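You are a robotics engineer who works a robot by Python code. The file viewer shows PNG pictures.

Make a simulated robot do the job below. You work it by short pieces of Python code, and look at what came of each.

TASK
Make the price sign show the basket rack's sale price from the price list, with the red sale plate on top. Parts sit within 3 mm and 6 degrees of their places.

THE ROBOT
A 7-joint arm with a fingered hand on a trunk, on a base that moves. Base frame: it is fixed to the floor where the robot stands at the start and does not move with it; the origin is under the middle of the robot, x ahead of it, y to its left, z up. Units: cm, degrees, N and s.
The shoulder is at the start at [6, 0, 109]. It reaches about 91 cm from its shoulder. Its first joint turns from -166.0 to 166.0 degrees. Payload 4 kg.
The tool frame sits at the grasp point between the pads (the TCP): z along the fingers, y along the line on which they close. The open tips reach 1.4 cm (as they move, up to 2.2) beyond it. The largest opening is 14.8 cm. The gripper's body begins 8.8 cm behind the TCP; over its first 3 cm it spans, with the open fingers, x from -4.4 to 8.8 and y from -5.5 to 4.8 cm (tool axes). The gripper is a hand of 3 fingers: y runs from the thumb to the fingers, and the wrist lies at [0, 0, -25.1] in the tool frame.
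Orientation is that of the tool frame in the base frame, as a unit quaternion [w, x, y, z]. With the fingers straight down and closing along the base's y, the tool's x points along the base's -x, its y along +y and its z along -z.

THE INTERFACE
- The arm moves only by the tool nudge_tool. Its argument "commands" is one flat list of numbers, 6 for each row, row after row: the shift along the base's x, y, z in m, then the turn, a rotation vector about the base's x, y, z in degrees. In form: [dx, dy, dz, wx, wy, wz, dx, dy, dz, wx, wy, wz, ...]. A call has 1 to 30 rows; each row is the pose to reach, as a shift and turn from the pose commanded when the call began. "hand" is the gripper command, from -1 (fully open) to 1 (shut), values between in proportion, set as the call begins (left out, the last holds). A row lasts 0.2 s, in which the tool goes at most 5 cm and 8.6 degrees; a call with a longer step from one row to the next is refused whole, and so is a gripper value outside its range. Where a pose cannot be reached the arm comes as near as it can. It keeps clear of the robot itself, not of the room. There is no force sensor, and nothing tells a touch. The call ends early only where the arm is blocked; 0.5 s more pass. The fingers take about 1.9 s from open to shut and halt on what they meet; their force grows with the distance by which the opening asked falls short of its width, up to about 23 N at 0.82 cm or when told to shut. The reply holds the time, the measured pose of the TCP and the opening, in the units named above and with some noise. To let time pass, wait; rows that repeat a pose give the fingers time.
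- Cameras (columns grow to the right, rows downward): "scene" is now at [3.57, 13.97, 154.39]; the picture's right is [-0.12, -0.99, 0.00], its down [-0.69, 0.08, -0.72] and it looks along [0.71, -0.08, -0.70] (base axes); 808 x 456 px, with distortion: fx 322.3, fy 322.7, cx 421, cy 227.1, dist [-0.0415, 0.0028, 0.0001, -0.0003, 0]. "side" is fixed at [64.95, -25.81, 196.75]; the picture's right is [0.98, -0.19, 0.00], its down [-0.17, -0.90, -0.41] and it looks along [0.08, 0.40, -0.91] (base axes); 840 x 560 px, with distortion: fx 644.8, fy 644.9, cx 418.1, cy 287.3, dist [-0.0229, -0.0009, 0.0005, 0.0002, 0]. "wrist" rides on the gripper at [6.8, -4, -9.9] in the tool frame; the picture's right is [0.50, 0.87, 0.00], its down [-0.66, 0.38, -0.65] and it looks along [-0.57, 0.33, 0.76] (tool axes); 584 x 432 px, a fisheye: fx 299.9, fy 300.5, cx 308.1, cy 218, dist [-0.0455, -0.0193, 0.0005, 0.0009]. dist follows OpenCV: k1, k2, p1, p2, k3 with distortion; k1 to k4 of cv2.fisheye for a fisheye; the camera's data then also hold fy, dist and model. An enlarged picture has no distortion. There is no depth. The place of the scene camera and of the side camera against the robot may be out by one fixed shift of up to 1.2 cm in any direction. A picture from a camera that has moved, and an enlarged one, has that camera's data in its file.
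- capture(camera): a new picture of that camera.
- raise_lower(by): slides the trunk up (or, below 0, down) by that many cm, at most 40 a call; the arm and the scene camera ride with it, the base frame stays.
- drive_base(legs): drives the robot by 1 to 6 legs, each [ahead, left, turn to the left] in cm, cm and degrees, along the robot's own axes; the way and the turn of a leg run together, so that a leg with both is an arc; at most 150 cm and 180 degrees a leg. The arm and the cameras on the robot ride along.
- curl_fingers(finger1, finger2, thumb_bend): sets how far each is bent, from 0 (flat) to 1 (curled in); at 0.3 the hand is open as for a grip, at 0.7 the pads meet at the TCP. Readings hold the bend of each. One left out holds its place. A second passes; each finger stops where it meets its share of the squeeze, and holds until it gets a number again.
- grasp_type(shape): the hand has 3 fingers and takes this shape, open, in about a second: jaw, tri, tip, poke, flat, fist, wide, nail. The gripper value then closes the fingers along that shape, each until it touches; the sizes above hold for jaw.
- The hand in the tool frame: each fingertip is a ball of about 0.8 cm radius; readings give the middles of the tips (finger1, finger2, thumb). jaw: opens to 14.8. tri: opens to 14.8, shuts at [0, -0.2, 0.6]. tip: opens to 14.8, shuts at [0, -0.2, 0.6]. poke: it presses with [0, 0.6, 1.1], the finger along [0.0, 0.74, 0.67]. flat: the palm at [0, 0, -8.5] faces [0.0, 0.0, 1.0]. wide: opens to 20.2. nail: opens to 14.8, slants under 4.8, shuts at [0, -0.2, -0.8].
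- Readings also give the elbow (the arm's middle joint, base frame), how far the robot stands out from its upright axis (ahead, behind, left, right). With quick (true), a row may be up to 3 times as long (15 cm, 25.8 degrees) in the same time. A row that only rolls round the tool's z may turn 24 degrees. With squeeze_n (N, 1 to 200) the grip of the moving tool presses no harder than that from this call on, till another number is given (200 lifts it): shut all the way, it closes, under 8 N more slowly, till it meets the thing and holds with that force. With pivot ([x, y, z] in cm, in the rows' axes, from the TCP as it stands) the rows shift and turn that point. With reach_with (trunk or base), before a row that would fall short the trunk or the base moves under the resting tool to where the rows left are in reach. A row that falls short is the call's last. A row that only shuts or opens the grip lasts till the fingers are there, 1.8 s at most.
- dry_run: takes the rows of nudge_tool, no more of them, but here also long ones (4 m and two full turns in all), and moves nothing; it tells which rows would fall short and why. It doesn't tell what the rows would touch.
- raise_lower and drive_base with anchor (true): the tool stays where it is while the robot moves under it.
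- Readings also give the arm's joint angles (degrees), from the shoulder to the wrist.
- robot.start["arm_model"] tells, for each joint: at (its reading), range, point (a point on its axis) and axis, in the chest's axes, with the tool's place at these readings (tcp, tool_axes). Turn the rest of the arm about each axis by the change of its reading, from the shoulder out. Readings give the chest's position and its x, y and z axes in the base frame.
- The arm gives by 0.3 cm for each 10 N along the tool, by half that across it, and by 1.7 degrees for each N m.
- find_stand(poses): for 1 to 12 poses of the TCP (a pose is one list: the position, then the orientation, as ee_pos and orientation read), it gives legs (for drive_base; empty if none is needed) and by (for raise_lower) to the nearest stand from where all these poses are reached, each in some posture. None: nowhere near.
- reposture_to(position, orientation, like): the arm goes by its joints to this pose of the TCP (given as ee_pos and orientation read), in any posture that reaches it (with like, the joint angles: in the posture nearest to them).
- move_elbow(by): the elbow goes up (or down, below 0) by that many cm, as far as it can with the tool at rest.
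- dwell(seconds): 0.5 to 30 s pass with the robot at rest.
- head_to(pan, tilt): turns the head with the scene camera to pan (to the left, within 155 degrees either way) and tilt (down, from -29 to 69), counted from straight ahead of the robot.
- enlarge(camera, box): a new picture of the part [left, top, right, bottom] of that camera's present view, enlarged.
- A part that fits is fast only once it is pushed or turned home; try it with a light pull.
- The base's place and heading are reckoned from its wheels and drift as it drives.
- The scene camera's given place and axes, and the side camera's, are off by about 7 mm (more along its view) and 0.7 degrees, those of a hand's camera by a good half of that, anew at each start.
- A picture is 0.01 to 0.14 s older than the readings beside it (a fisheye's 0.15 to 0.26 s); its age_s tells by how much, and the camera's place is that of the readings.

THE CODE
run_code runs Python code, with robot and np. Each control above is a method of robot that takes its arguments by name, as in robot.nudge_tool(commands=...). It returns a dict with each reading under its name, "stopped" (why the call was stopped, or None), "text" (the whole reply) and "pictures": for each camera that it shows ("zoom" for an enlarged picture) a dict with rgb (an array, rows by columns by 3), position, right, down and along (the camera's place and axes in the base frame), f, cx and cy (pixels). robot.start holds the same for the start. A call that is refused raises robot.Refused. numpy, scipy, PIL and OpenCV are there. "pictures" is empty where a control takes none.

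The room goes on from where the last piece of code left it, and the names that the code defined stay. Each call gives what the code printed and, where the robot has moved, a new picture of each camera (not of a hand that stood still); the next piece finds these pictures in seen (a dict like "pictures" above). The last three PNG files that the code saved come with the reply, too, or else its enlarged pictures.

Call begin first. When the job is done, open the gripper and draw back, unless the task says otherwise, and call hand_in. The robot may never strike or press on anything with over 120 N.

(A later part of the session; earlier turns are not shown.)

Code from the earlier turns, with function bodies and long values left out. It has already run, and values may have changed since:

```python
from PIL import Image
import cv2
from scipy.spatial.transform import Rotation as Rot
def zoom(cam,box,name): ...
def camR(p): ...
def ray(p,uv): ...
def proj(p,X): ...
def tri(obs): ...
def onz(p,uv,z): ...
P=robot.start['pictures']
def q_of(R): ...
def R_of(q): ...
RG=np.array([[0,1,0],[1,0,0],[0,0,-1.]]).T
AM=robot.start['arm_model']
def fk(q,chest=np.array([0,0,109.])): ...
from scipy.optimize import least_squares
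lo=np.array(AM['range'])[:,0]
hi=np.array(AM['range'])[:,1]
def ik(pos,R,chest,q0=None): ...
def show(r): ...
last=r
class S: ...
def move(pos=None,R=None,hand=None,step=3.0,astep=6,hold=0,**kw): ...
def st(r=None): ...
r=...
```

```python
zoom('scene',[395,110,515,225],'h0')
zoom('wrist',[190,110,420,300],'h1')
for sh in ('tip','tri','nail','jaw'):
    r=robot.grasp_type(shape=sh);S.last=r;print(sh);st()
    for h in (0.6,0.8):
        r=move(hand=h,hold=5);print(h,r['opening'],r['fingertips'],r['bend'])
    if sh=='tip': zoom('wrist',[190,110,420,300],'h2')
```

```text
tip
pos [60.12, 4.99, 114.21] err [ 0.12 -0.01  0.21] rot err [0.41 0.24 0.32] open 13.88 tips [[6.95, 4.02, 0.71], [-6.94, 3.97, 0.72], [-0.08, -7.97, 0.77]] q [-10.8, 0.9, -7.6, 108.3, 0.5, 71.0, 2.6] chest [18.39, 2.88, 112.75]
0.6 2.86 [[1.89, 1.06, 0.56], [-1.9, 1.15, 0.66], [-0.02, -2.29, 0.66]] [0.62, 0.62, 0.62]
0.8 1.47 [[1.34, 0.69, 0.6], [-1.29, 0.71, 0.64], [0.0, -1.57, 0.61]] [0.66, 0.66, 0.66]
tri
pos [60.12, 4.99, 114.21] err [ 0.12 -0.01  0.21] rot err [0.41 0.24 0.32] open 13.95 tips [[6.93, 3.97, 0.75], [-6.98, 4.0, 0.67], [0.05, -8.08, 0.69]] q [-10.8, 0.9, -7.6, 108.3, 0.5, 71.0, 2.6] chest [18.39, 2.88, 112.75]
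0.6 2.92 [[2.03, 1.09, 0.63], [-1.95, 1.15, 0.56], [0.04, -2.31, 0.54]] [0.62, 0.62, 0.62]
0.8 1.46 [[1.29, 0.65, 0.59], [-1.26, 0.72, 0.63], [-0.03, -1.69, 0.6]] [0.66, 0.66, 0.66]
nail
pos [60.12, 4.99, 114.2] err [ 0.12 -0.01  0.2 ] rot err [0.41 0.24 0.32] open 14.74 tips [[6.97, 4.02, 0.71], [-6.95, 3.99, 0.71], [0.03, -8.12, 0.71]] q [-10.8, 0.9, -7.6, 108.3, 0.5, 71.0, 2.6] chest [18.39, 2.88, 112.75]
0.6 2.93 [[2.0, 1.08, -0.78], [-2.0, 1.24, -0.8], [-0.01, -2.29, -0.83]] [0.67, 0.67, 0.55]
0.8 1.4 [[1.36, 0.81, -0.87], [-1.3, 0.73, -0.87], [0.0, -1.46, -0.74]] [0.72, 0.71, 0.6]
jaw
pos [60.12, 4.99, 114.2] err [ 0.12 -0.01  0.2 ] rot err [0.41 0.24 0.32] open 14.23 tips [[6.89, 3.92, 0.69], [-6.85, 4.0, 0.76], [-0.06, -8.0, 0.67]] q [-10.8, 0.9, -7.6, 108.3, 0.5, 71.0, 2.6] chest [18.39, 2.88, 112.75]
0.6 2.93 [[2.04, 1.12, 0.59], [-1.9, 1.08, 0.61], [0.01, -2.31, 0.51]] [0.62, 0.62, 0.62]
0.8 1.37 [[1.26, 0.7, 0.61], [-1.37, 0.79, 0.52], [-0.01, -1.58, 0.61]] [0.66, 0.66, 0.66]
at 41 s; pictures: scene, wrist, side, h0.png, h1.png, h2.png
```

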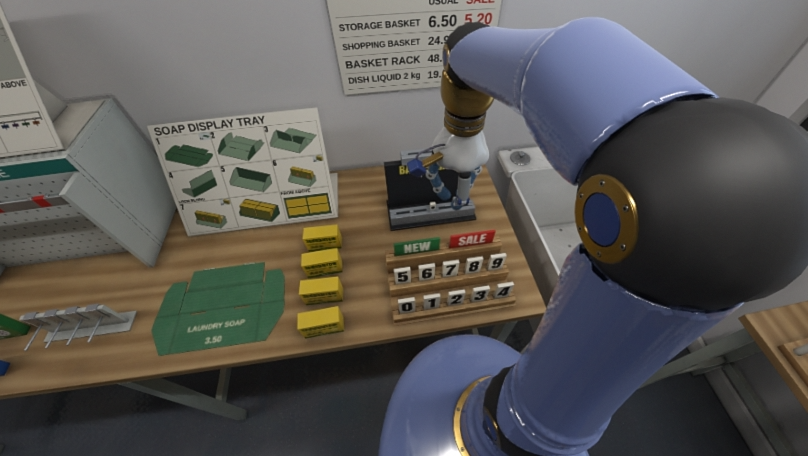

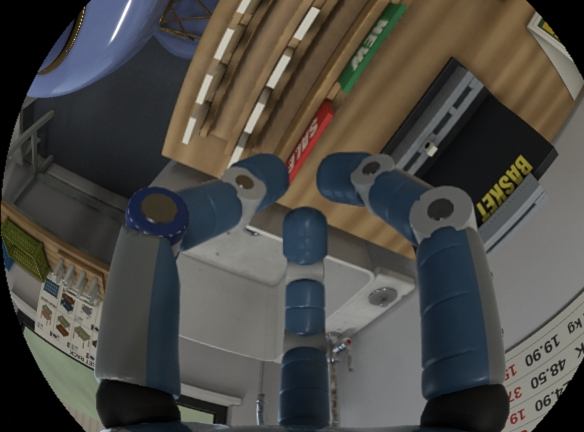

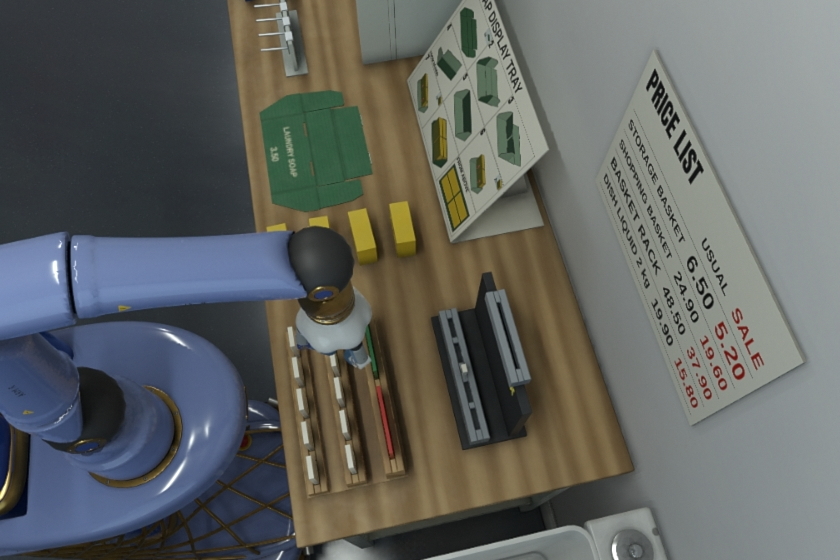

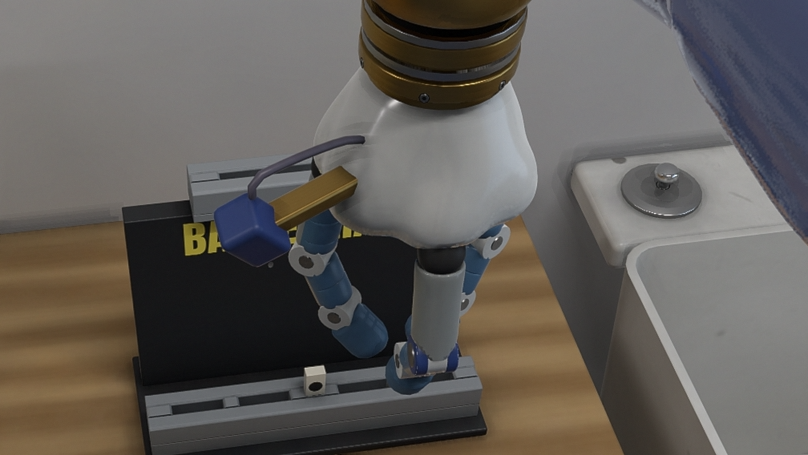

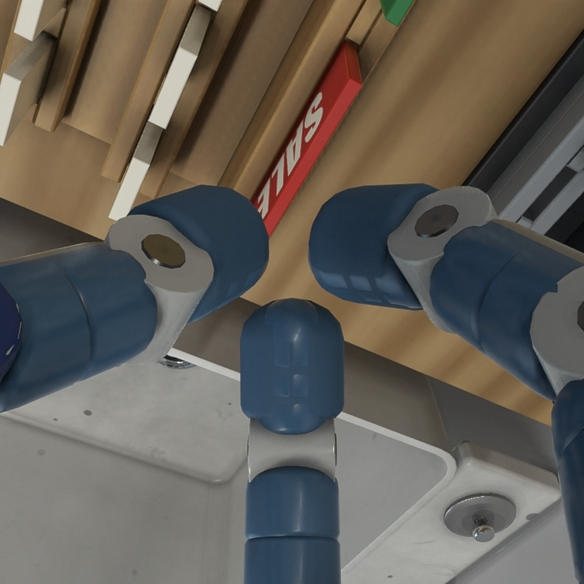

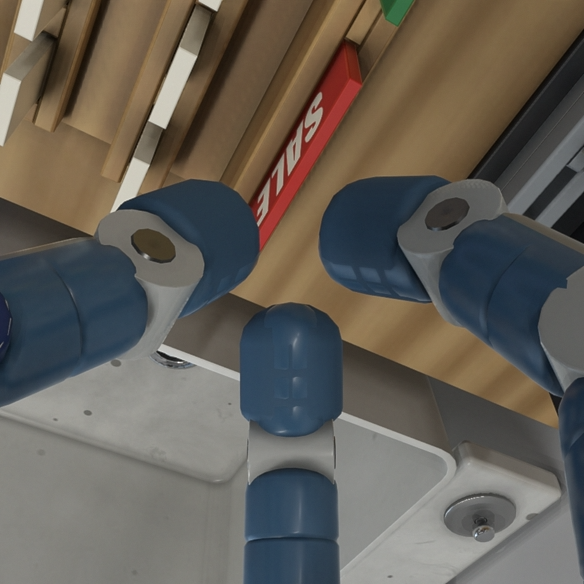

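```python
import time, pickle
def Rz(a): return Rot.from_euler('z',a,degrees=True).as_matrix()
def Rx(a): return Rot.from_euler('x',a,degrees=True).as_matrix()
def Ry(a): return Rot.from_euler('y',a,degrees=True).as_matrix()
CAMP=np.array([6.8,-4,-9.9]);CAMA=np.array([-0.57,0.33,0.76]);CAMA/=np.linalg.norm(CAMA)
def viewpose(target,R,D):
    return np.array(target)-R@CAMA*D-R@CAMP
handpts=np.array([[7.1,4.1,.6],[-7.1,4.1,.6],[0,-8.2,.6],[6,3.5,-4],[-6,3.5,-4],[0,-7,-4],[6.8,-4,-9.9]])
boxes=[((45,-20,0),(110,120,85.5)),((47,-12,85),(67,20,96.5)),((75,-9,85),(88,19,92)),((82,-9,85),(88,19,104.5)),((78,28,85),(105,80,118)),((100,-50,0),(130,120,250))]
def clear(pos,R):
    pts=pos+handpts@R.T;m=1e9
    for a,b in boxes:
        d=np.linalg.norm(np.maximum(0,np.maximum(np.array(a)-pts,pts-np.array(b))),axis=1).min();m=min(m,d)
    return m-1
views=[]
plan=[((57,4,93),0,0,0,30),((57,4,93),30,0,0,30),((62,4,93),60,0,0,30),((62,4,93),90,0,0,30),((64,4,93),60,0,18,33),((64,4,93),30,15,10,33),((64,4,93),90,-15,10,33),
      ((80,5,94),90,0,0,34),((80,5,94),60,0,0,30),((80,5,94),30,0,0,36),((78,5,94),0,0,0,35),((78,5,94),60,0,15,34),((78,5,94),60,0,-12,32),((78,5,94),0,-15,0,35),((76,5,94),-25,0,0,35)]
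ch=np.array(S.last['chest position'])
pp,RR=S.pos,S.R
for t,yaw,tx,ty,D in plan:
    R=Ry(ty)@Rx(tx)@Rz(yaw)@RG;p=viewpose(t,R,D)
    w=Rot.from_matrix(R@RR.T).as_rotvec()
    c=min(clear(pp+(p-pp)*s,Rot.from_rotvec(w*s).as_matrix()@RR) for s in np.linspace(0,1,11))
    print(p.round(1),round(c,1),*ik(p,R,ch));views.append((p,R));pp,RR=p,R
```

```text
[ 51.2  14.2 105.8] 7.7 [-22.9  -5.1   0.  130.6  -0.   54.5  23. ] 0.0
[ 46.8   9.9 105.8] 7.7 [-17.4 -14.9   0.  139.6  -0.   55.3 -12.6] 0.0
[ 50.2   4.  105.8] 7.7 [ -2.6 -10.7   0.  135.9  -0.   54.7 -57.4] 0.0
[ 51.8  -1.8 105.8] 7.7 [  9.8  -7.3   0.  132.8  -0.   54.5 -99.8] 0.0
[ 55.6   4.  111.5] 7.7 [ -1.7   7.6   0.1 107.2   0.5  83.2 -58.4] 0.0
[ 55.1   6.8 111.1] 10.8 [  4.6   1.5   0.3 115.3  14.7  74.7 -38.3] 0.0
[ 55.1   1.3 111.1] 10.8 [ -8.4   1.9  -0.4 114.9 -13.9  75.6 -78.4] 0.0
[ 67.5  -2.2 109.8] 7.7 [  6.7  15.1  -0.   98.3  -0.   66.7 -96.6] 0.0
[ 68.2   5.  106.8] 4.8 [ -2.8  17.5  -0.  100.4  -0.   62.1 -57.2] 0.0
[ 66.4  12.9 111.3] 4.8 [-13.4  14.1  -0.   96.9  -0.   69.  -16.6] 0.0
[ 70.5  18.  110.5] 3.4 [-18.2  23.4  -0.   84.8  -0.   71.8  18.2] 0.0
[ 68.2   5.  113. ] 3.4 [ -2.3  26.1   0.2  77.8   0.6  91.1 -57.5] 0.0
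[ 62.2   5.  105.3] 6.3 [ -3.9   1.8  -0.1 125.2  -1.2  41.1 -55.4] 0.0
[ 70.5  21.9 106.6] 2.4 [-32.6  32.8  -5.6  78.6 -10.6  76.1  30.9] 0.0
[ 74.7  20.  110.5] -0.0 [-18.8  31.8  -0.   71.4  -0.   76.8  43.8] 0.0
at 41 s; pictures: none, as the robot has not moved
```

```python
V=[]
def grab(name=None,boxes_=None):
    r=robot.capture(camera='wrist');p=r['pictures']['wrist']
    v=dict(full=p,pos=np.array(r.get('ee_pos',S.last['ee_pos'])),q=np.array(r.get('orientation',S.last['orientation'])),zs=[],name=name,tips=r.get('fingertips'),joints=S.last['joint angles'])
    for b in boxes_ or []:
        v['zs'].append(robot.enlarge(camera='wrist',box=[int(x) for x in b])['pictures']['zoom'])
    return v
BX=[[x,y,x+150,y+150] for y in (10,145,280) for x in (90,230,370)]
move(hand=-1,hold=8)
for i,(p,R) in enumerate(views):
    if i>=9: p=p+[0,0,3]
    if i==14: p=p+[-2,0,2]
    move(p,R,step=3,astep=7);robot.dwell(seconds=0.8);S.last=robot.dwell(seconds=0.5)
    V.append(grab('v%d'%i,BX));print(i,(V[-1]['pos']-p).round(2),np.degrees(Rot.from_matrix(R_of(V[-1]['q'])@R.T).as_rotvec()).round(2),S.last['chest position'])
ims=[v['full']['rgb'] for v in V]+[np.zeros_like(V[0]['full']['rgb'])]
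Image.fromarray(np.vstack([np.hstack(ims[i*4:i*4+4]) for i in range(4)])).save('m.png')
print(robot.capture(camera='wrist')['text'])
```

```text
0 [ 0.03 -0.13 -0.  ] [0.16 0.   0.32] [18.39, 2.89, 112.75]
1 [ 0.05 -0.1  -0.01] [ 0.   0.  -0.1] [18.39, 2.88, 112.75]
2 [0.16 0.03 0.1 ] [0.06 0.22 0.2 ] [18.39, 2.88, 112.75]
3 [ 0.02 -0.05 -0.05] [-0.11  0.23  0.  ] [18.39, 2.88, 112.75]
4 [-0.08  0.07  0.04] [ 0.08 -0.03  0.2 ] [18.39, 2.88, 112.75]
5 [ 0.05 -0.12 -0.02] [-0.07 -0.09  0.24] [18.39, 2.88, 112.75]
6 [-0.01 -0.04  0.03] [ 0.09  0.39 -0.22] [18.39, 2.88, 112.75]
7 [ 0.1  -0.19 -0.14] [-0.23  0.11  0.  ] [18.4, 2.88, 112.77]
8 [ 0.13 -0.1  -0.  ] [0.17 0.19 0.09] [18.4, 2.88, 112.77]
9 [ 0.07 -0.22  0.03] [ 0.26 -0.02 -0.16] [18.4, 2.89, 112.77]
10 [ 0.19 -0.09  0.12] [0. 0. 0.] [18.4, 2.89, 112.74]
11 [ 0.12 -0.09 -0.18] [0.15 0.2  0.03] [18.4, 2.88, 112.74]
12 [ 0.06 -0.15 -0.  ] [-0.08  0.14 -0.06] [18.39, 2.88, 112.74]
13 [ 0.2  -0.18 -0.14] [ 0.13  0.06 -0.17] [18.4, 2.89, 112.77]
14 [ 0.07 -0.04  0.13] [0.13 0.22 0.09] [18.4, 2.89, 112.77]
taken
at 88 s; pictures: scene, wrist, side
```

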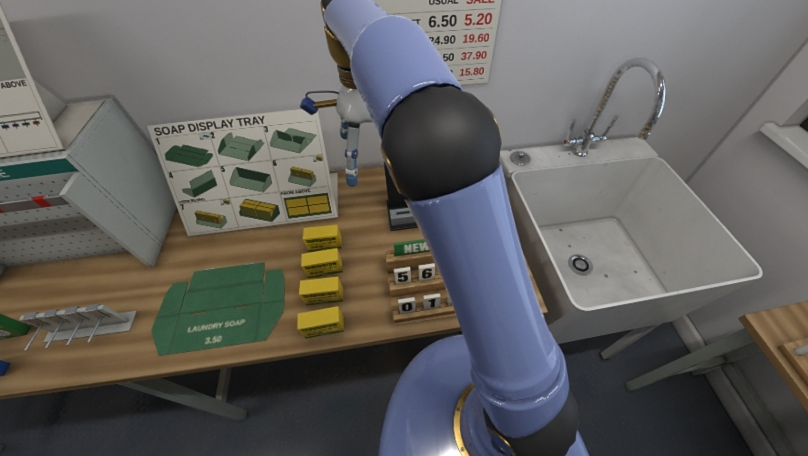

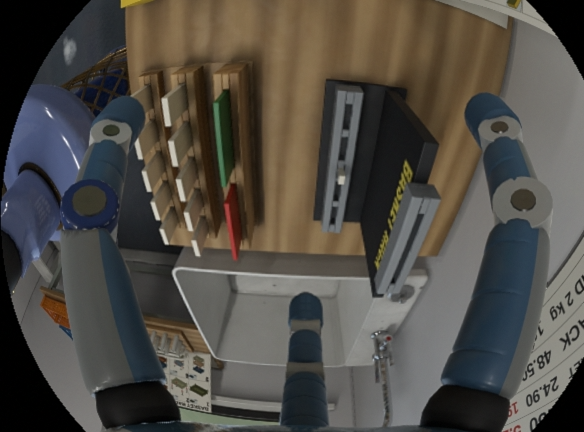

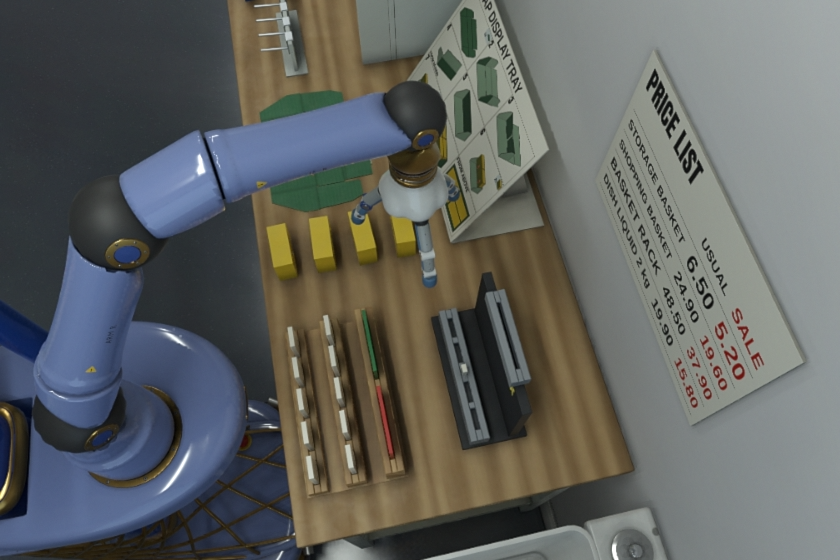

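View /workdir/runs/start0/m.png

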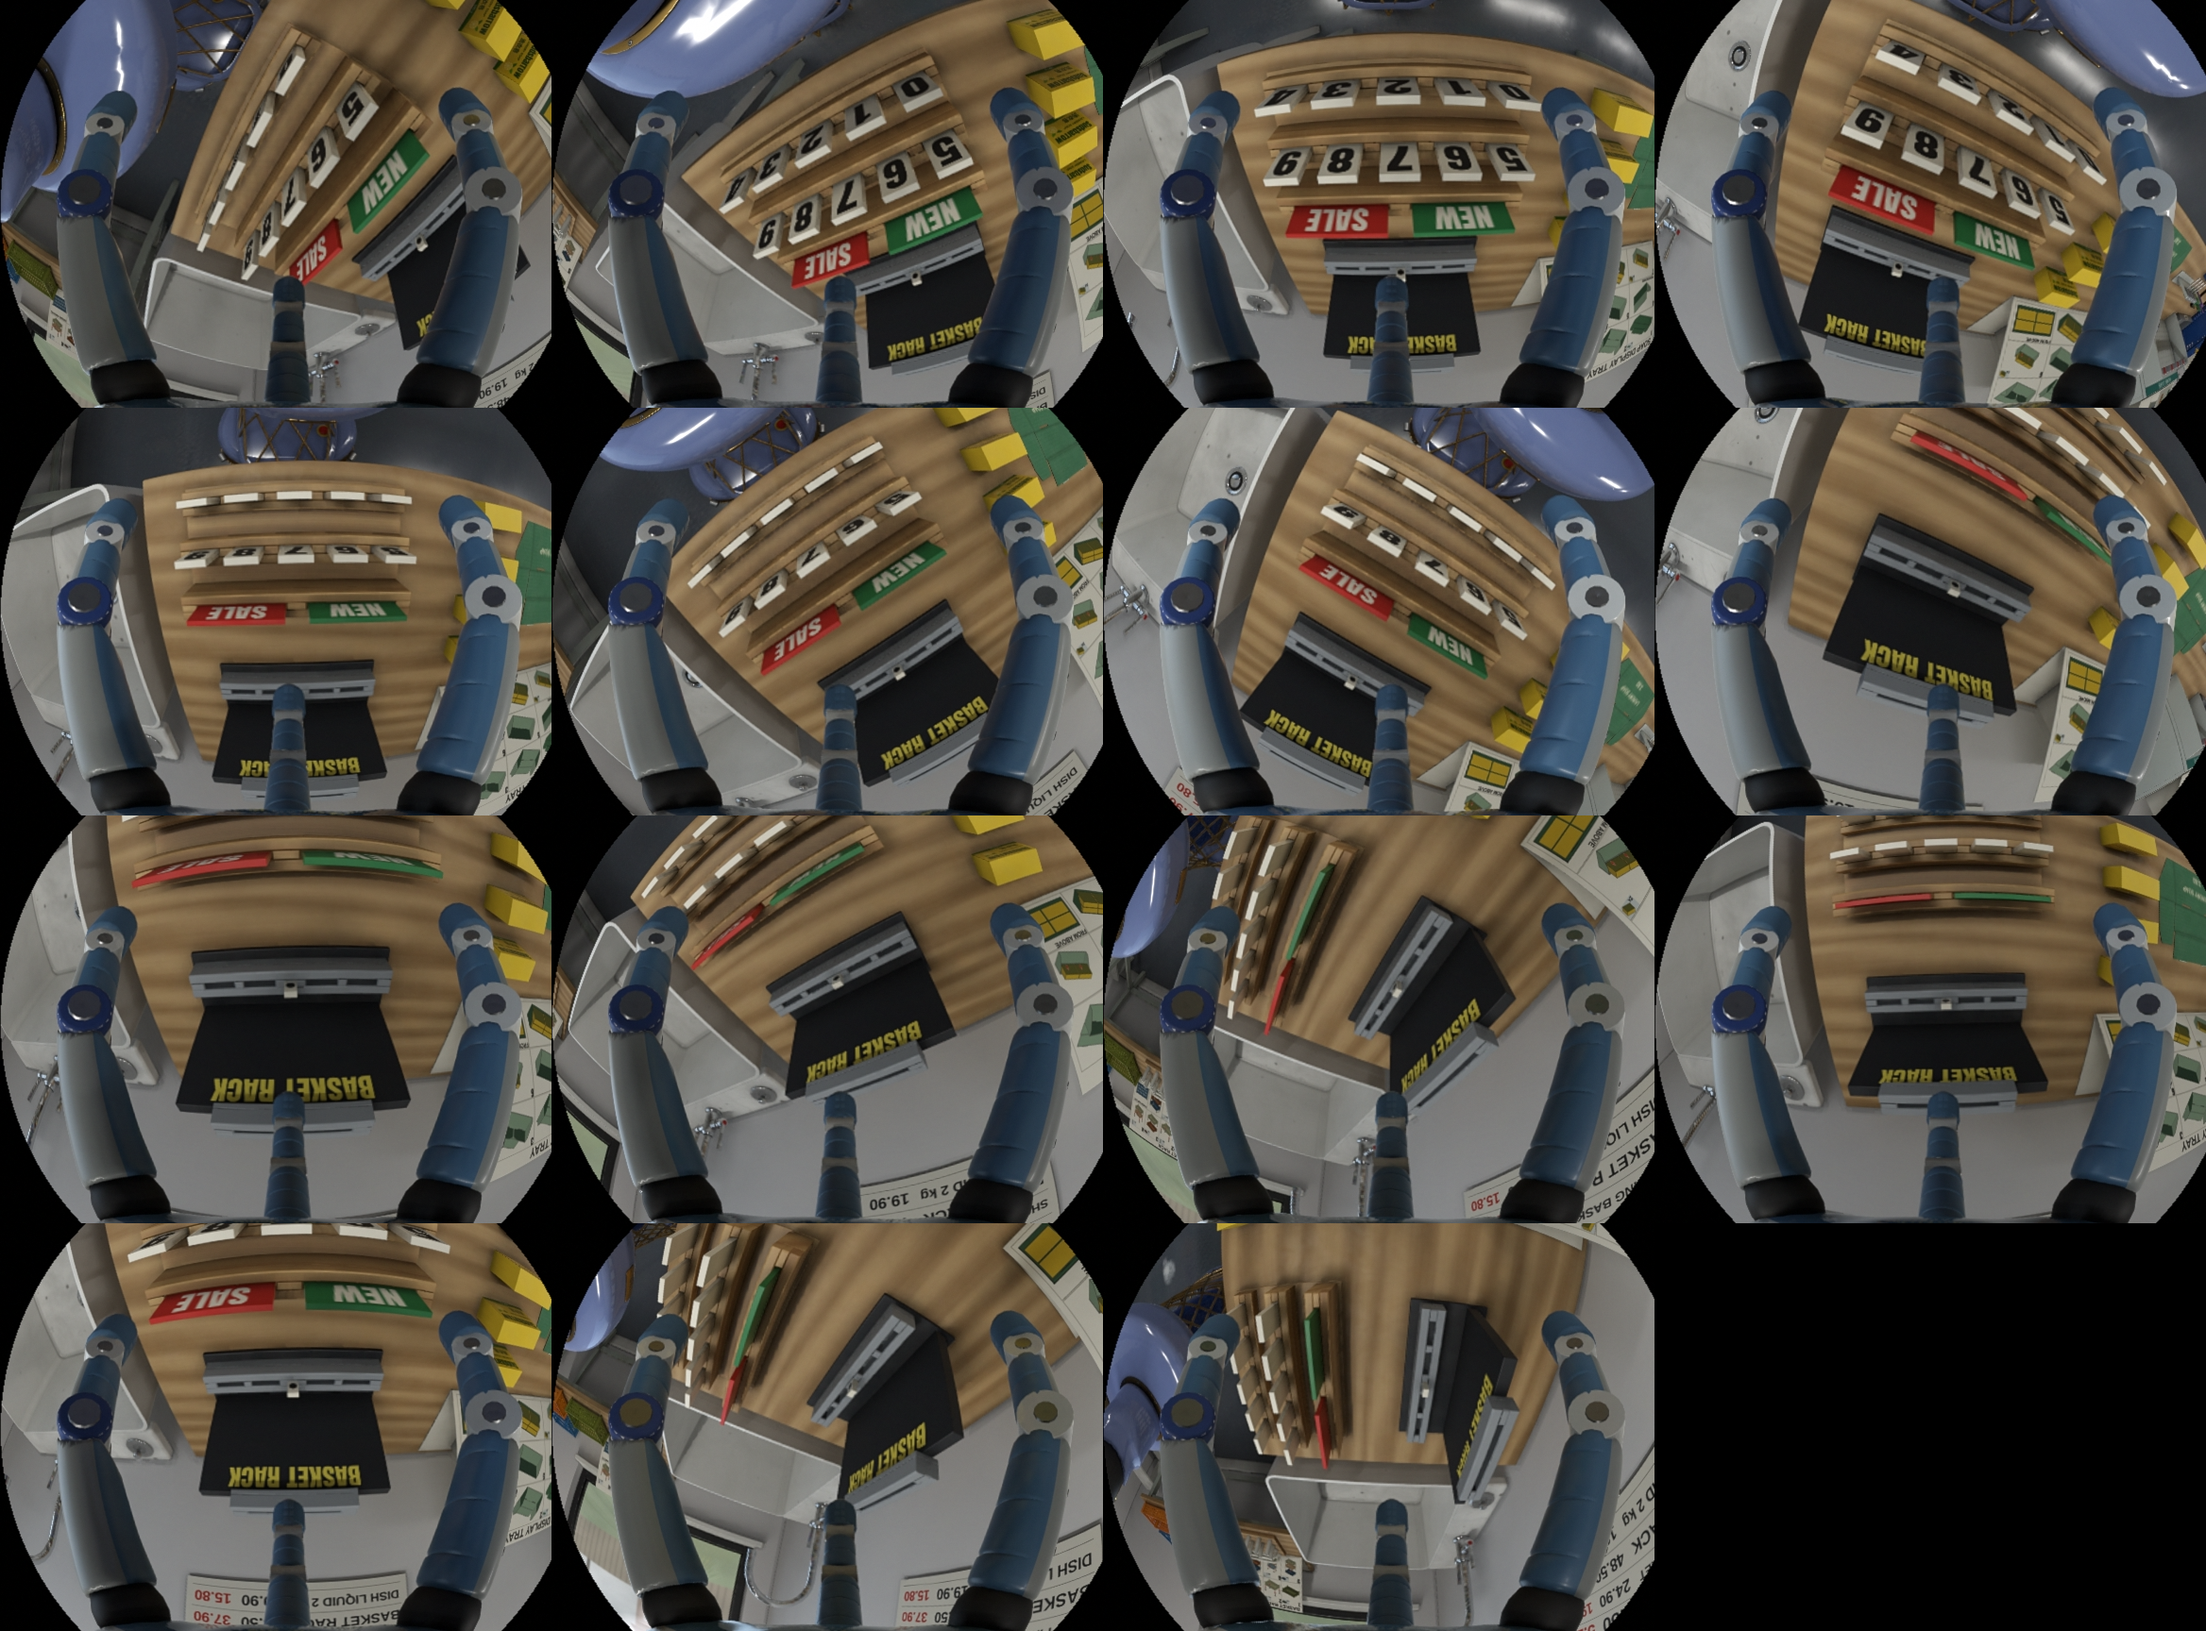

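```python
pickle.dump(V,open('V.pkl','wb'))
for v in V[:15:3]:
    p=v['full'];Rt=R_of(v['q']);print((Rt.T@(p['position']-v['pos'])).round(3),(Rt.T@camR(p)).round(3).tolist(),[ (z['f'],z['cx'],z['cy']) for z in v['zs'][:2]],np.abs(v['zs'][0]['position']-p['position']).max())
sift=cv2.SIFT_create(contrastThreshold=0.02)
def feats(v):
    B=[];D=[];F=[]
    for z in v['zs']:
        g=cv2.cvtColor(z['rgb'],cv2.COLOR_RGB2GRAY)
        k,d=sift.detectAndCompute(g,None)
        if d is None: continue
        uv=np.array([a.pt for a in k])-0.25;sz=np.array([a.size for a in k])
        ok=(sz<25)&(sz>2.5)
        b=np.c_[(uv[:,0]-z['cx'])/z['f'],(uv[:,1]-z['cy'])/z['f'],np.ones(len(uv))];b/=np.linalg.norm(b,axis=1)[:,None]
        d=np.sqrt(d/d.sum(1)[:,None])
        B.append(b[ok]);D.append(d[ok])
    return np.vstack(B),np.vstack(D).astype(np.float32)
t=time.time()
for v in V: v['B'],v['D']=feats(v)
print([len(v['B']) for v in V],time.time()-t)
Image.fromarray(np.hstack([V[2]['zs'][1]['rgb'],V[8]['zs'][4]['rgb']])).save('a.png')
```

```text
[  7.021  -3.92  -10.   ] [[0.5, -0.656, -0.565], [0.866, 0.38, 0.325], [0.001, -0.652, 0.758]] [(506.7, 702.9, 677.1), (831.2, 303.8, 746.6)] 0.0
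[  6.79   -3.97  -10.055] [[0.501, -0.655, -0.566], [0.866, 0.379, 0.327], [0.0, -0.654, 0.757]] [(506.7, 702.9, 677.1), (831.2, 303.8, 746.6)] 0.0
[ 6.861 -3.938 -9.98 ] [[0.501, -0.654, -0.566], [0.866, 0.378, 0.328], [-0.001, -0.655, 0.756]] [(506.7, 702.9, 677.1), (831.2, 303.8, 746.6)] 0.0
[ 6.977 -3.834 -9.923] [[0.502, -0.654, -0.566], [0.865, 0.378, 0.33], [-0.002, -0.655, 0.755]] [(506.7, 702.9, 677.1), (831.2, 303.8, 746.6)] 0.0
[ 6.877 -3.916 -9.907] [[0.502, -0.655, -0.565], [0.865, 0.381, 0.328], [0.0, -0.653, 0.758]] [(506.7, 702.9, 677.1), (831.2, 303.8, 746.6)] 0.0
[2122, 2134, 1809, 2086, 1744, 2022, 1960, 1271, 1144, 1714, 1764, 1236, 1816, 1729, 1795] 13.95795464515686
at 88 s; pictures: a.png
```

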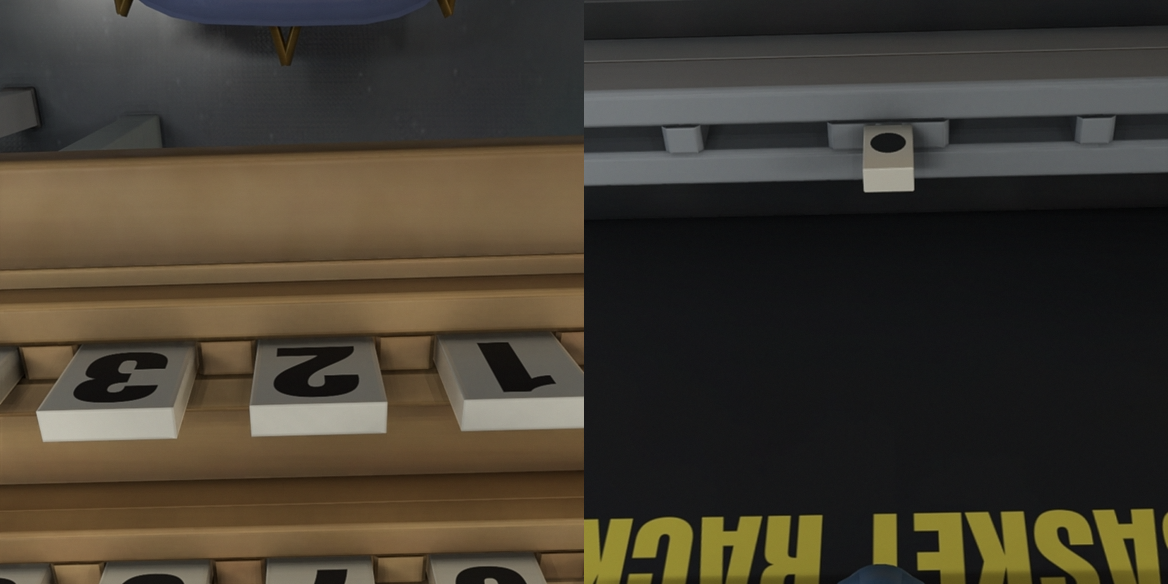

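```python
import itertools
def match(v1,v2,ratio=0.85,tol=0.02):
    R1,R2=camR(v1['full']),camR(v2['full']);o1,o2=v1['full']['position'],v2['full']['position']
    d1,d2=v1['B']@R1.T,v2['B']@R2.T
    t=o2-o1;t=t/np.linalg.norm(t)
    n=np.cross(d1,t);n/=np.linalg.norm(n,axis=1)[:,None]+1e-9
    epi=np.abs(n@d2.T)
    sim=v1['D']@v2['D'].T;dist=np.sqrt(np.maximum(0,2-2*sim))
    dist[epi>tol*1.5]=9
    j=dist.argmin(1);m=dist.min(1)
    # second best that is not the same image point
    same=(v2['B'][j]@v2['B'].T)>np.cos(0.004)
    m2=np.where(same,9,dist).min(1)
    back=dist.argmin(0)
    ok=(m<ratio*m2)&(m<0.42)&((v1['B'][back[j]]*v1['B']).sum(1)>np.cos(0.003))&((v1['B']*v2['B'][j]).sum(1)<np.cos(0.01))
    out=[]
    for i in np.where(ok)[0]:
        a,b=d1[i],d2[j[i]]
        if a@b>np.cos(np.radians(4)):continue
        s=np.linalg.lstsq(np.c_[a,-b],o2-o1,rcond=None)[0]
        X=(o1+a*s[0]+o2+b*s[1])/2
        if s.min()>12 and 45<X[0]<112 and 84<X[2]<150: out.append((i,j[i]))
    return out
M={}
for a,b in itertools.combinations(range(len(V)),2):
    M[a,b]=match(V[a],V[b])
A=np.zeros((15,15),int)
for (a,b),m in M.items():A[a,b]=len(m)
print(A)
```

```text
[[  0 173  68  47  48  84  60  20  23  41  22  29  57  44  15]
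 [  0   0 246 176  90 214 140  87 101  77  32  41 197  33  23]
 [  0   0   0 168 221 178 173  68 123  57  30  83 264  40  19]
 [  0   0   0   0 143 158 277 152 119  76  24  75 196  25  17]
 [  0   0   0   0   0 305 347 125 133  86  41 134 235  39  24]
 [  0   0   0   0   0   0 246 138  88 139  41 113 261  49  50]
 [  0   0   0   0   0   0   0 166 126  89  34 103 273  30  18]
 [  0   0   0   0   0   0   0   0 144  49  30  94 134  38  35]
 [  0   0   0   0   0   0   0   0   0 143  41 224 254  33  15]
 [  0   0   0   0   0   0   0   0   0   0 182 130 116  84  85]
 [  0   0   0   0   0   0   0   0   0   0   0  46  65 254 140]
 [  0   0   0   0   0   0   0   0   0   0   0   0 108  37  48]
 [  0   0   0   0   0   0   0   0   0   0   0   0   0  81  22]
 [  0   0   0   0   0   0   0   0   0   0   0   0   0   0 119]
 [  0   0   0   0   0   0   0   0   0   0   0   0   0   0   0]]
at 88 s; pictures: none, as the robot has not moved
```

```python
I1=[];I2=[];B1=[];B2=[]
for (a,b),m in M.items():
    for i,j in m: I1.append(a);I2.append(b);B1.append(V[a]['B'][i]);B2.append(V[b]['B'][j])
I1,I2,B1,B2=map(np.array,(I1,I2,B1,B2))
N=len(V)
O0=np.array([v['full']['position'] for v in V]);R0=np.array([Rot.from_matrix(camR(v['full'])).as_matrix() for v in V])
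def poses_(x):
    Rm=Rot.from_rotvec(x[3:6]*np.pi/180).as_matrix();e=x[6:].reshape(N,6)
    O=O0+R0@x[:3]+e[:,:3];R=Rot.from_rotvec(e[:,3:]*np.pi/180).as_matrix()@R0@Rm
    return O,R
def epi(x):
    O,R=poses_(x)
    d1=np.einsum('nij,nj->ni',R[I1],B1);d2=np.einsum('nij,nj->ni',R[I2],B2);t=O[I2]-O[I1];t/=np.linalg.norm(t,axis=1)[:,None]
    n1=np.cross(t,d1);n2=np.cross(t,d2)
    return (n1*d2).sum(1)/np.sqrt((n1**2).sum(1)+(n2**2).sum(1))
x=np.zeros(6+6*N)
for sig,sp,sr in [(0.006,0.02,0.03),(0.002,0.07,0.1),(0.0008,0.07,0.1),(0.0005,0.07,0.1)]:
  for it in range(4):
    r0=epi(x);w=1/(1+(r0/sig)**2)/sig*0.5
    def f(x):
        e=x[6:].reshape(N,6);return np.r_[epi(x)*w,(e[:,:3]/sp).ravel(),(e[:,3:]/sr).ravel(),x[:6]/1.0]
    x=least_squares(f,x,max_nfev=5).x
  print(sig,x[:6],np.median(np.abs(epi(x))))
print(x[6:].reshape(N,6))
xBA=x.copy()
```

```text
0.006 [ 0.228 -0.125  0.595 -0.379 -0.249  0.238] 0.000975185959234246
0.002 [ 0.204 -0.172  0.646 -0.373 -0.207  0.218] 0.0005152471500979774
0.0008 [ 0.213 -0.162  0.651 -0.365 -0.216  0.242] 0.0004977182712021221
0.0005 [ 0.215 -0.155  0.649 -0.361 -0.217  0.245] 0.0004967253635130798
[[ 0.046 -0.044 -0.011 -0.011  0.01  -0.062]
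 [-0.034 -0.024 -0.03   0.04   0.035  0.03 ]
 [ 0.047 -0.052 -0.046  0.018  0.047  0.031]
 [ 0.004  0.05  -0.098  0.004 -0.002 -0.033]
 [-0.096  0.066  0.105  0.067  0.015  0.042]
 [-0.002 -0.039  0.083  0.006 -0.091 -0.024]
 [ 0.048  0.035  0.018 -0.042 -0.088 -0.014]
 [-0.06  -0.041  0.049 -0.031  0.04   0.001]
 [ 0.016  0.044  0.051  0.063 -0.028  0.049]
 [ 0.003 -0.047 -0.047 -0.024  0.052 -0.01 ]
 [ 0.057 -0.004 -0.087  0.011 -0.006 -0.025]
 [ 0.034  0.029  0.039  0.001  0.004 -0.07 ]
 [-0.001 -0.032 -0.039  0.005 -0.053 -0.06 ]
 [ 0.029  0.001 -0.018  0.049  0.05   0.064]
 [-0.091  0.057  0.03  -0.061  0.079  0.049]]
at 88 s; pictures: none, as the robot has not moved
```

```python
O,Rc=poses_(xBA)
Rt=np.array([R_of(v['q']) for v in V]);Pt=np.array([v['pos'] for v in V])
loc=np.einsum('nji,nj->ni',Rt,O-Pt);print('cam in tool (BA)',loc.mean(0),loc.std(0))
loc0=np.einsum('nji,nj->ni',Rt,O0-Pt);print('cam in tool (given)',loc0.mean(0),loc0.std(0))
rel=Rot.from_matrix(np.einsum('nji,njk->nik',Rt,Rc));RM=rel.mean();print(np.degrees((rel*RM.inv()).as_rotvec()).std(0))
rel0=Rot.from_matrix(np.einsum('nji,njk->nik',Rt,R0));RM0=rel0.mean();print(np.degrees((rel0*RM0.inv()).as_rotvec()).std(0),RM0.as_matrix())
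cmdP=np.array([p+([0,0,3] if i>=9 else [0,0,0])+([-2,0,2] if i==14 else np.zeros(3)) for i,(p,R) in enumerate(views)]);cmdR=np.array([R for p,R in views])
RM=RM.as_matrix();RM0=RM0.as_matrix();CM=loc.mean(0);CM0=loc0.mean(0)
Rtool=Rc@RM.T;Ptool=O-Rtool@CM
print(np.c_[Ptool-Pt,Ptool-cmdP,np.degrees(Rot.from_matrix(Rtool@np.transpose(cmdR,(0,2,1))).as_rotvec())].round(2))
for v,o,R in zip(V,O,Rc): v['O']=o;v['R']=R
def sample(v,X):
    sh=X.shape[:-1];c=(X.reshape(-1,3)-v['O'])@v['R']
    out=np.zeros((len(c),3),np.float32);best=np.zeros(len(c))
    p=v['full']
    th=np.arctan2(np.hypot(c[:,0],c[:,1]),c[:,2]);k=p['dist'];td=th*(1+k[0]*th**2+k[1]*th**4+k[2]*th**6+k[3]*th**8);s=td/np.maximum(np.hypot(c[:,0],c[:,1]),1e-9)
    def rm(img,u,w): return cv2.remap(img,u.reshape(sh).astype(np.float32),w.reshape(sh).astype(np.float32),cv2.INTER_CUBIC).reshape(-1,3)
    out[:]=rm(p['rgb'],c[:,0]*s*p['f']+p['cx'],c[:,1]*s*p['fy']+p['cy'])
    for z in v['zs']:
        u=c[:,0]/c[:,2]*z['f']+z['cx'];w=c[:,1]/c[:,2]*z['f']+z['cy'];H,W=z['rgb'].shape[:2]
        ok=(c[:,2]>0)&(u>2)&(u<W-3)&(w>2)&(w<H-3)&(z['f']>best)
        if ok.any(): out[ok]=rm(z['rgb'],u,w)[ok];best[ok]=z['f']
    return out.reshape(sh+(3,)).clip(0,255).astype(np.uint8)
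def ortho(v,z,x0,x1,y0,y1,res=40,gain=1,grid=True):
    # picture: right = -y, up = +x
    ys=y1-np.arange(int((y1-y0)*res))/res;xs=x1-np.arange(int((x1-x0)*res))/res
    Y,X=np.meshgrid(ys,xs);im=sample(v,np.dstack([X,Y,np.full_like(X,z)]))
    im=np.ascontiguousarray((im.astype(float)*gain).clip(0,255).astype(np.uint8))
    if grid:
        for yy in range(int(np.ceil(y0)),int(y1)+1):
            u=int(round((y1-yy)*res));cv2.line(im,(u,0),(u,8),(0,255,255),1)
            if yy%2==0:cv2.putText(im,str(yy),(u+2,18),0,0.4,(0,255,255),1)
        for xx in range(int(np.ceil(x0)),int(x1)+1):
            u=int(round((x1-xx)*res));cv2.line(im,(0,u),(8,u),(0,255,255),1);cv2.putText(im,str(xx),(10,u+4),0,0.4,(0,255,255),1)
    return im
Image.fromarray(np.vstack([ortho(V[i],90,76,81,-9,19,res=40,gain=1.5) for i in (8,11,10,13,14)])).save('a.png')
```

```text
cam in tool (BA) [ 6.722 -3.595 -9.322] [0.067 0.067 0.068]
cam in tool (given) [ 6.88  -3.935 -9.914] [0.095 0.064 0.079]
[0.073 0.063 0.082]
[0.078 0.062 0.09 ] [[ 0.5   -0.655 -0.566]
 [ 0.866  0.379  0.327]
 [-0.    -0.654  0.757]]
[[ 0.03  0.1   0.06  0.06 -0.03  0.06  0.23  0.12  0.24]
 [-0.03 -0.03 -0.03  0.02 -0.14 -0.04  0.03 -0.02  0.05]
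 [-0.04 -0.04 -0.05  0.12 -0.01  0.04  0.15  0.18  0.17]
 [ 0.1   0.01  0.04  0.12 -0.03 -0.01 -0.14  0.22  0.  ]
 [ 0.01 -0.05 -0.05 -0.06  0.02 -0.01  0.11  0.07  0.14]
 [ 0.03 -0.05 -0.04  0.09 -0.17 -0.07  0.07 -0.15  0.16]
 [ 0.1   0.06  0.09  0.09  0.02  0.12  0.11  0.27 -0.19]
 [ 0.1   0.01 -0.    0.2  -0.18 -0.15 -0.33  0.14 -0.14]
 [-0.01  0.13 -0.07  0.12  0.03 -0.07  0.16  0.14  0.08]
 [ 0.07  0.1  -0.03  0.13 -0.12  0.01  0.26 -0.11 -0.07]
 [-0.11  0.1  -0.11  0.09  0.02  0.01 -0.01  0.03  0.13]
 [ 0.06  0.05  0.1   0.18 -0.04 -0.08  0.08  0.3  -0.04]
 [ 0.01 -0.01 -0.05  0.07 -0.16 -0.05 -0.13  0.16 -0.01]
 [-0.01  0.05  0.09  0.2  -0.12 -0.05  0.07  0.11 -0.1 ]
 [-0.08  0.09 -0.01 -0.01  0.05  0.12  0.04  0.19  0.02]]
at 88 s; pictures: a.png
```

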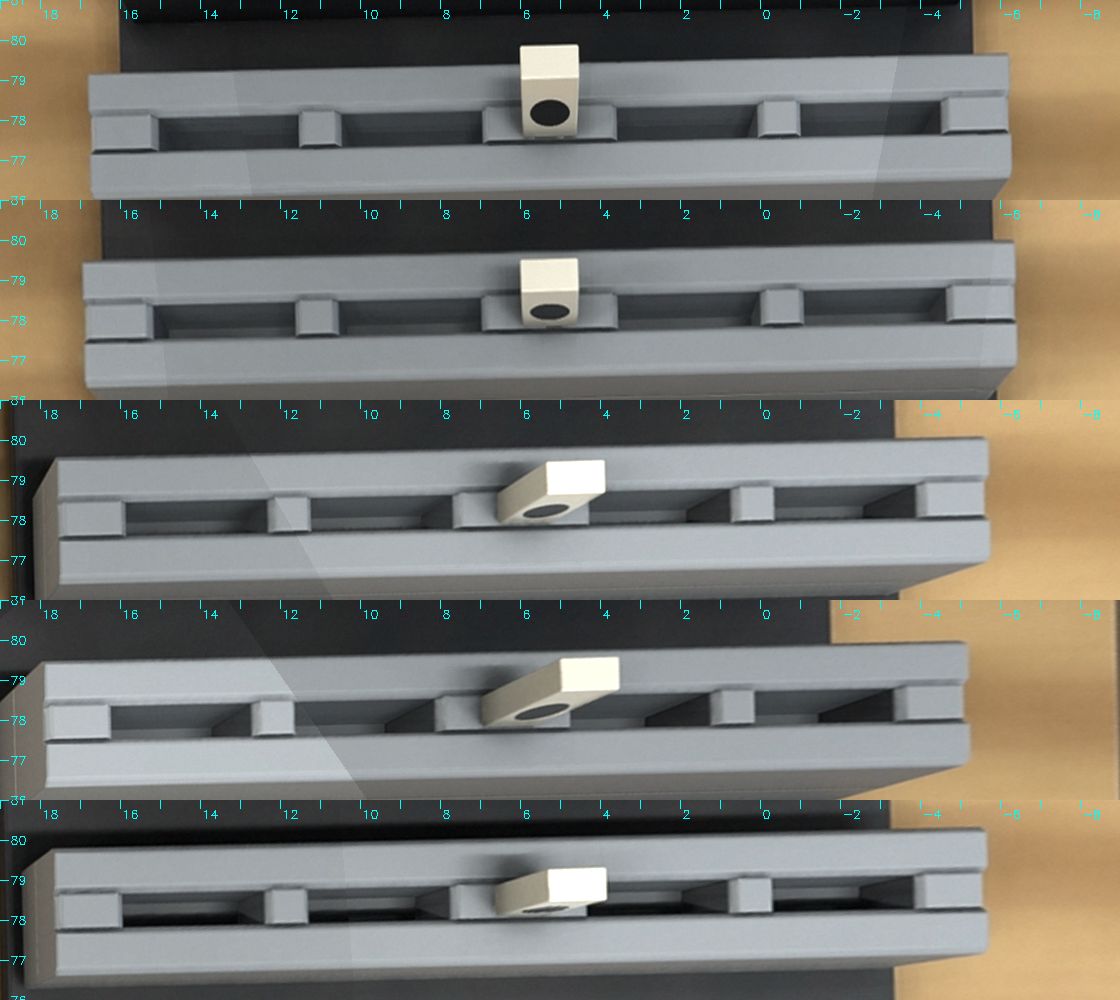

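```python
def gradim(im):
    g=cv2.GaussianBlur(np.log(im.astype(np.float32).mean(2)+20),(0,0),1.2)
    gx,gy=cv2.Sobel(g,cv2.CV_32F,1,0),cv2.Sobel(g,cv2.CV_32F,0,1);return np.sqrt(np.hypot(gx,gy)+1e-3)
def sweep(ids,zs,box,res=25):
    out=[]
    for z in zs:
        G=[gradim(ortho(V[i],z,*box,res=res,grid=False)).ravel() for i in ids]
        C=np.corrcoef(G);out.append((C.sum()-len(ids))/(len(ids)*(len(ids)-1)))
    k=int(np.argmax(out));return round(zs[k],2),round(out[k],2)
print('rail L',sweep((8,11,10,13,14,9,12,7),np.arange(88,90,0.05),(76.6,80,9,18)))
print('rail R',sweep((8,11,10,13,14,9,12,7),np.arange(88,90,0.05),(76.8,80.4,-7,2)))
Image.fromarray(np.vstack([ortho(V[i],88.7,76,81,-9,19,res=40,gain=1.5) for i in (8,11,10,13,14)])).save('a.png')
Image.fromarray(np.vstack([ortho(V[i],103,81.5,88,-5,15,res=40,gain=1.5) for i in (7,9,10,13,14)])).save('b.png')
```

```text
rail L (np.float64(88.8), np.float64(0.84))
rail R (np.float64(88.8), np.float64(0.87))
at 88 s; pictures: a.png, b.png
```

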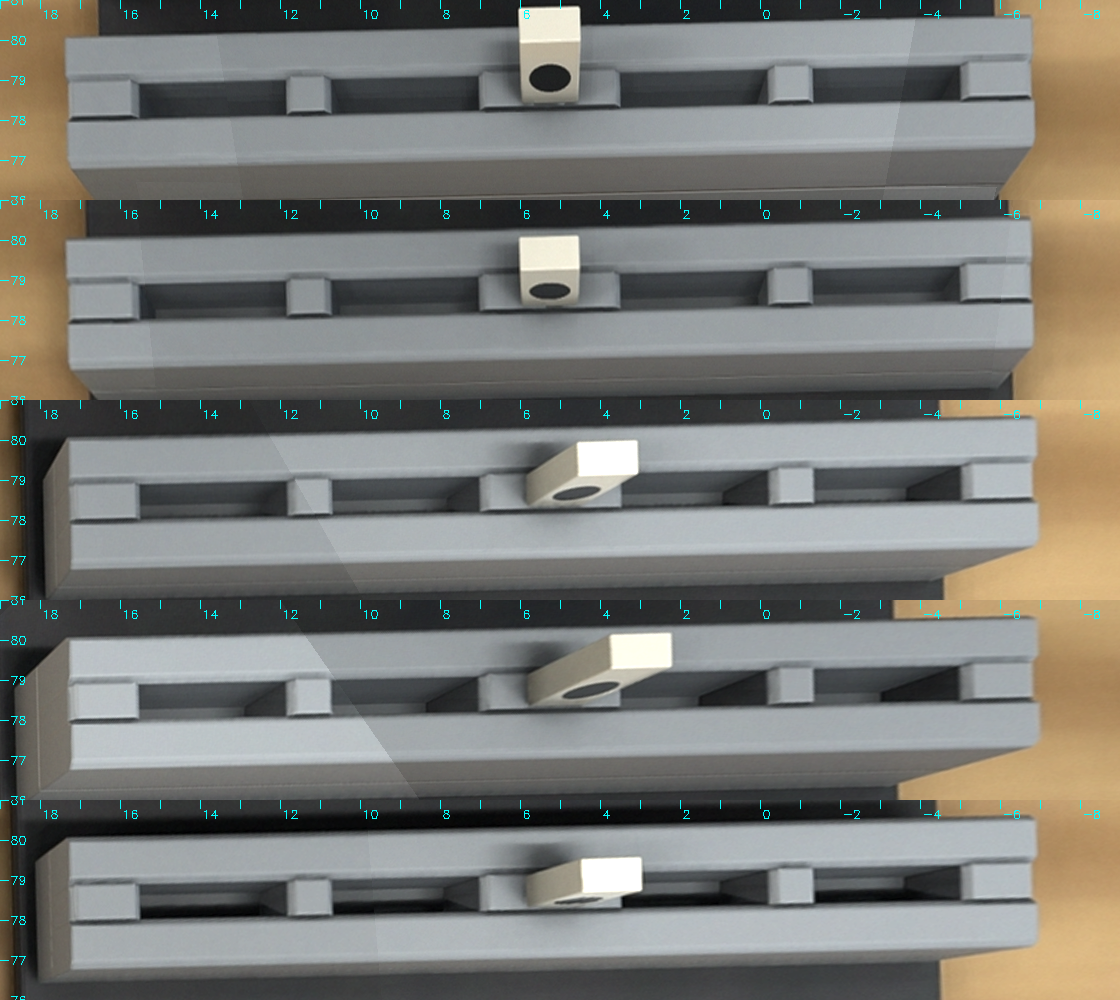

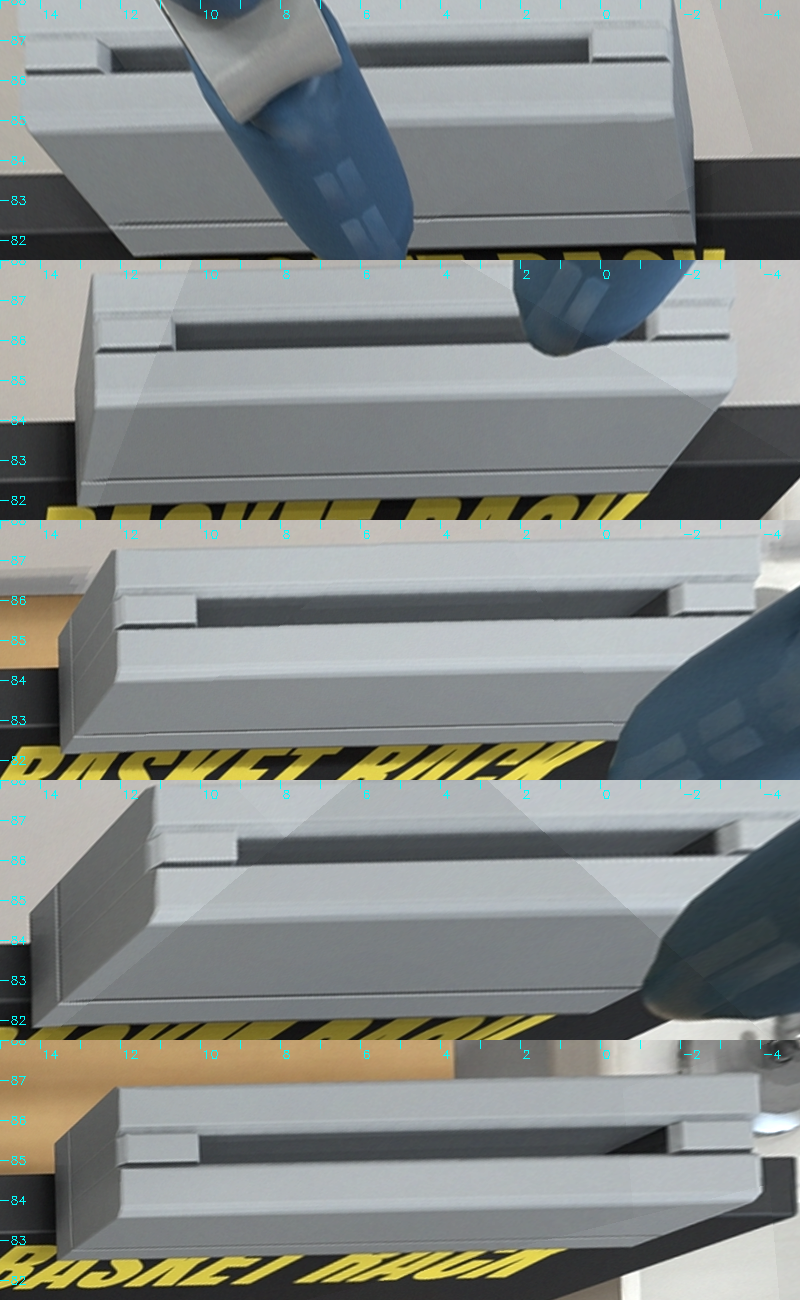

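```python
print('top L',sweep((9,10,13,14),np.arange(103,106,0.05),(83,87,10,14)))
print('top R',sweep((7,9,10,14),np.arange(103,106,0.05),(83.4,87,-3.4,0)))
Image.fromarray(np.vstack([ortho(V[i],104.4,81.5,88,-5,15,res=40,gain=1.3) for i in (7,11,9,10,14)])).save('a.png')
Image.fromarray(np.vstack([ortho(V[i],92.3,49,53,-10,20,res=38,gain=1.2) for i in (0,1,2,3,4,5,6)])).save('b.png')
Image.fromarray(np.vstack([ortho(V[i],94.5,55.5,59.5,-10,20,res=38,gain=1.2) for i in (0,1,2,3,4,5,6)])).save('c.png')
```

```text
top L (np.float64(104.3), np.float64(0.83))
top R (np.float64(104.3), np.float64(0.46))
at 88 s; pictures: a.png, b.png, c.png
```

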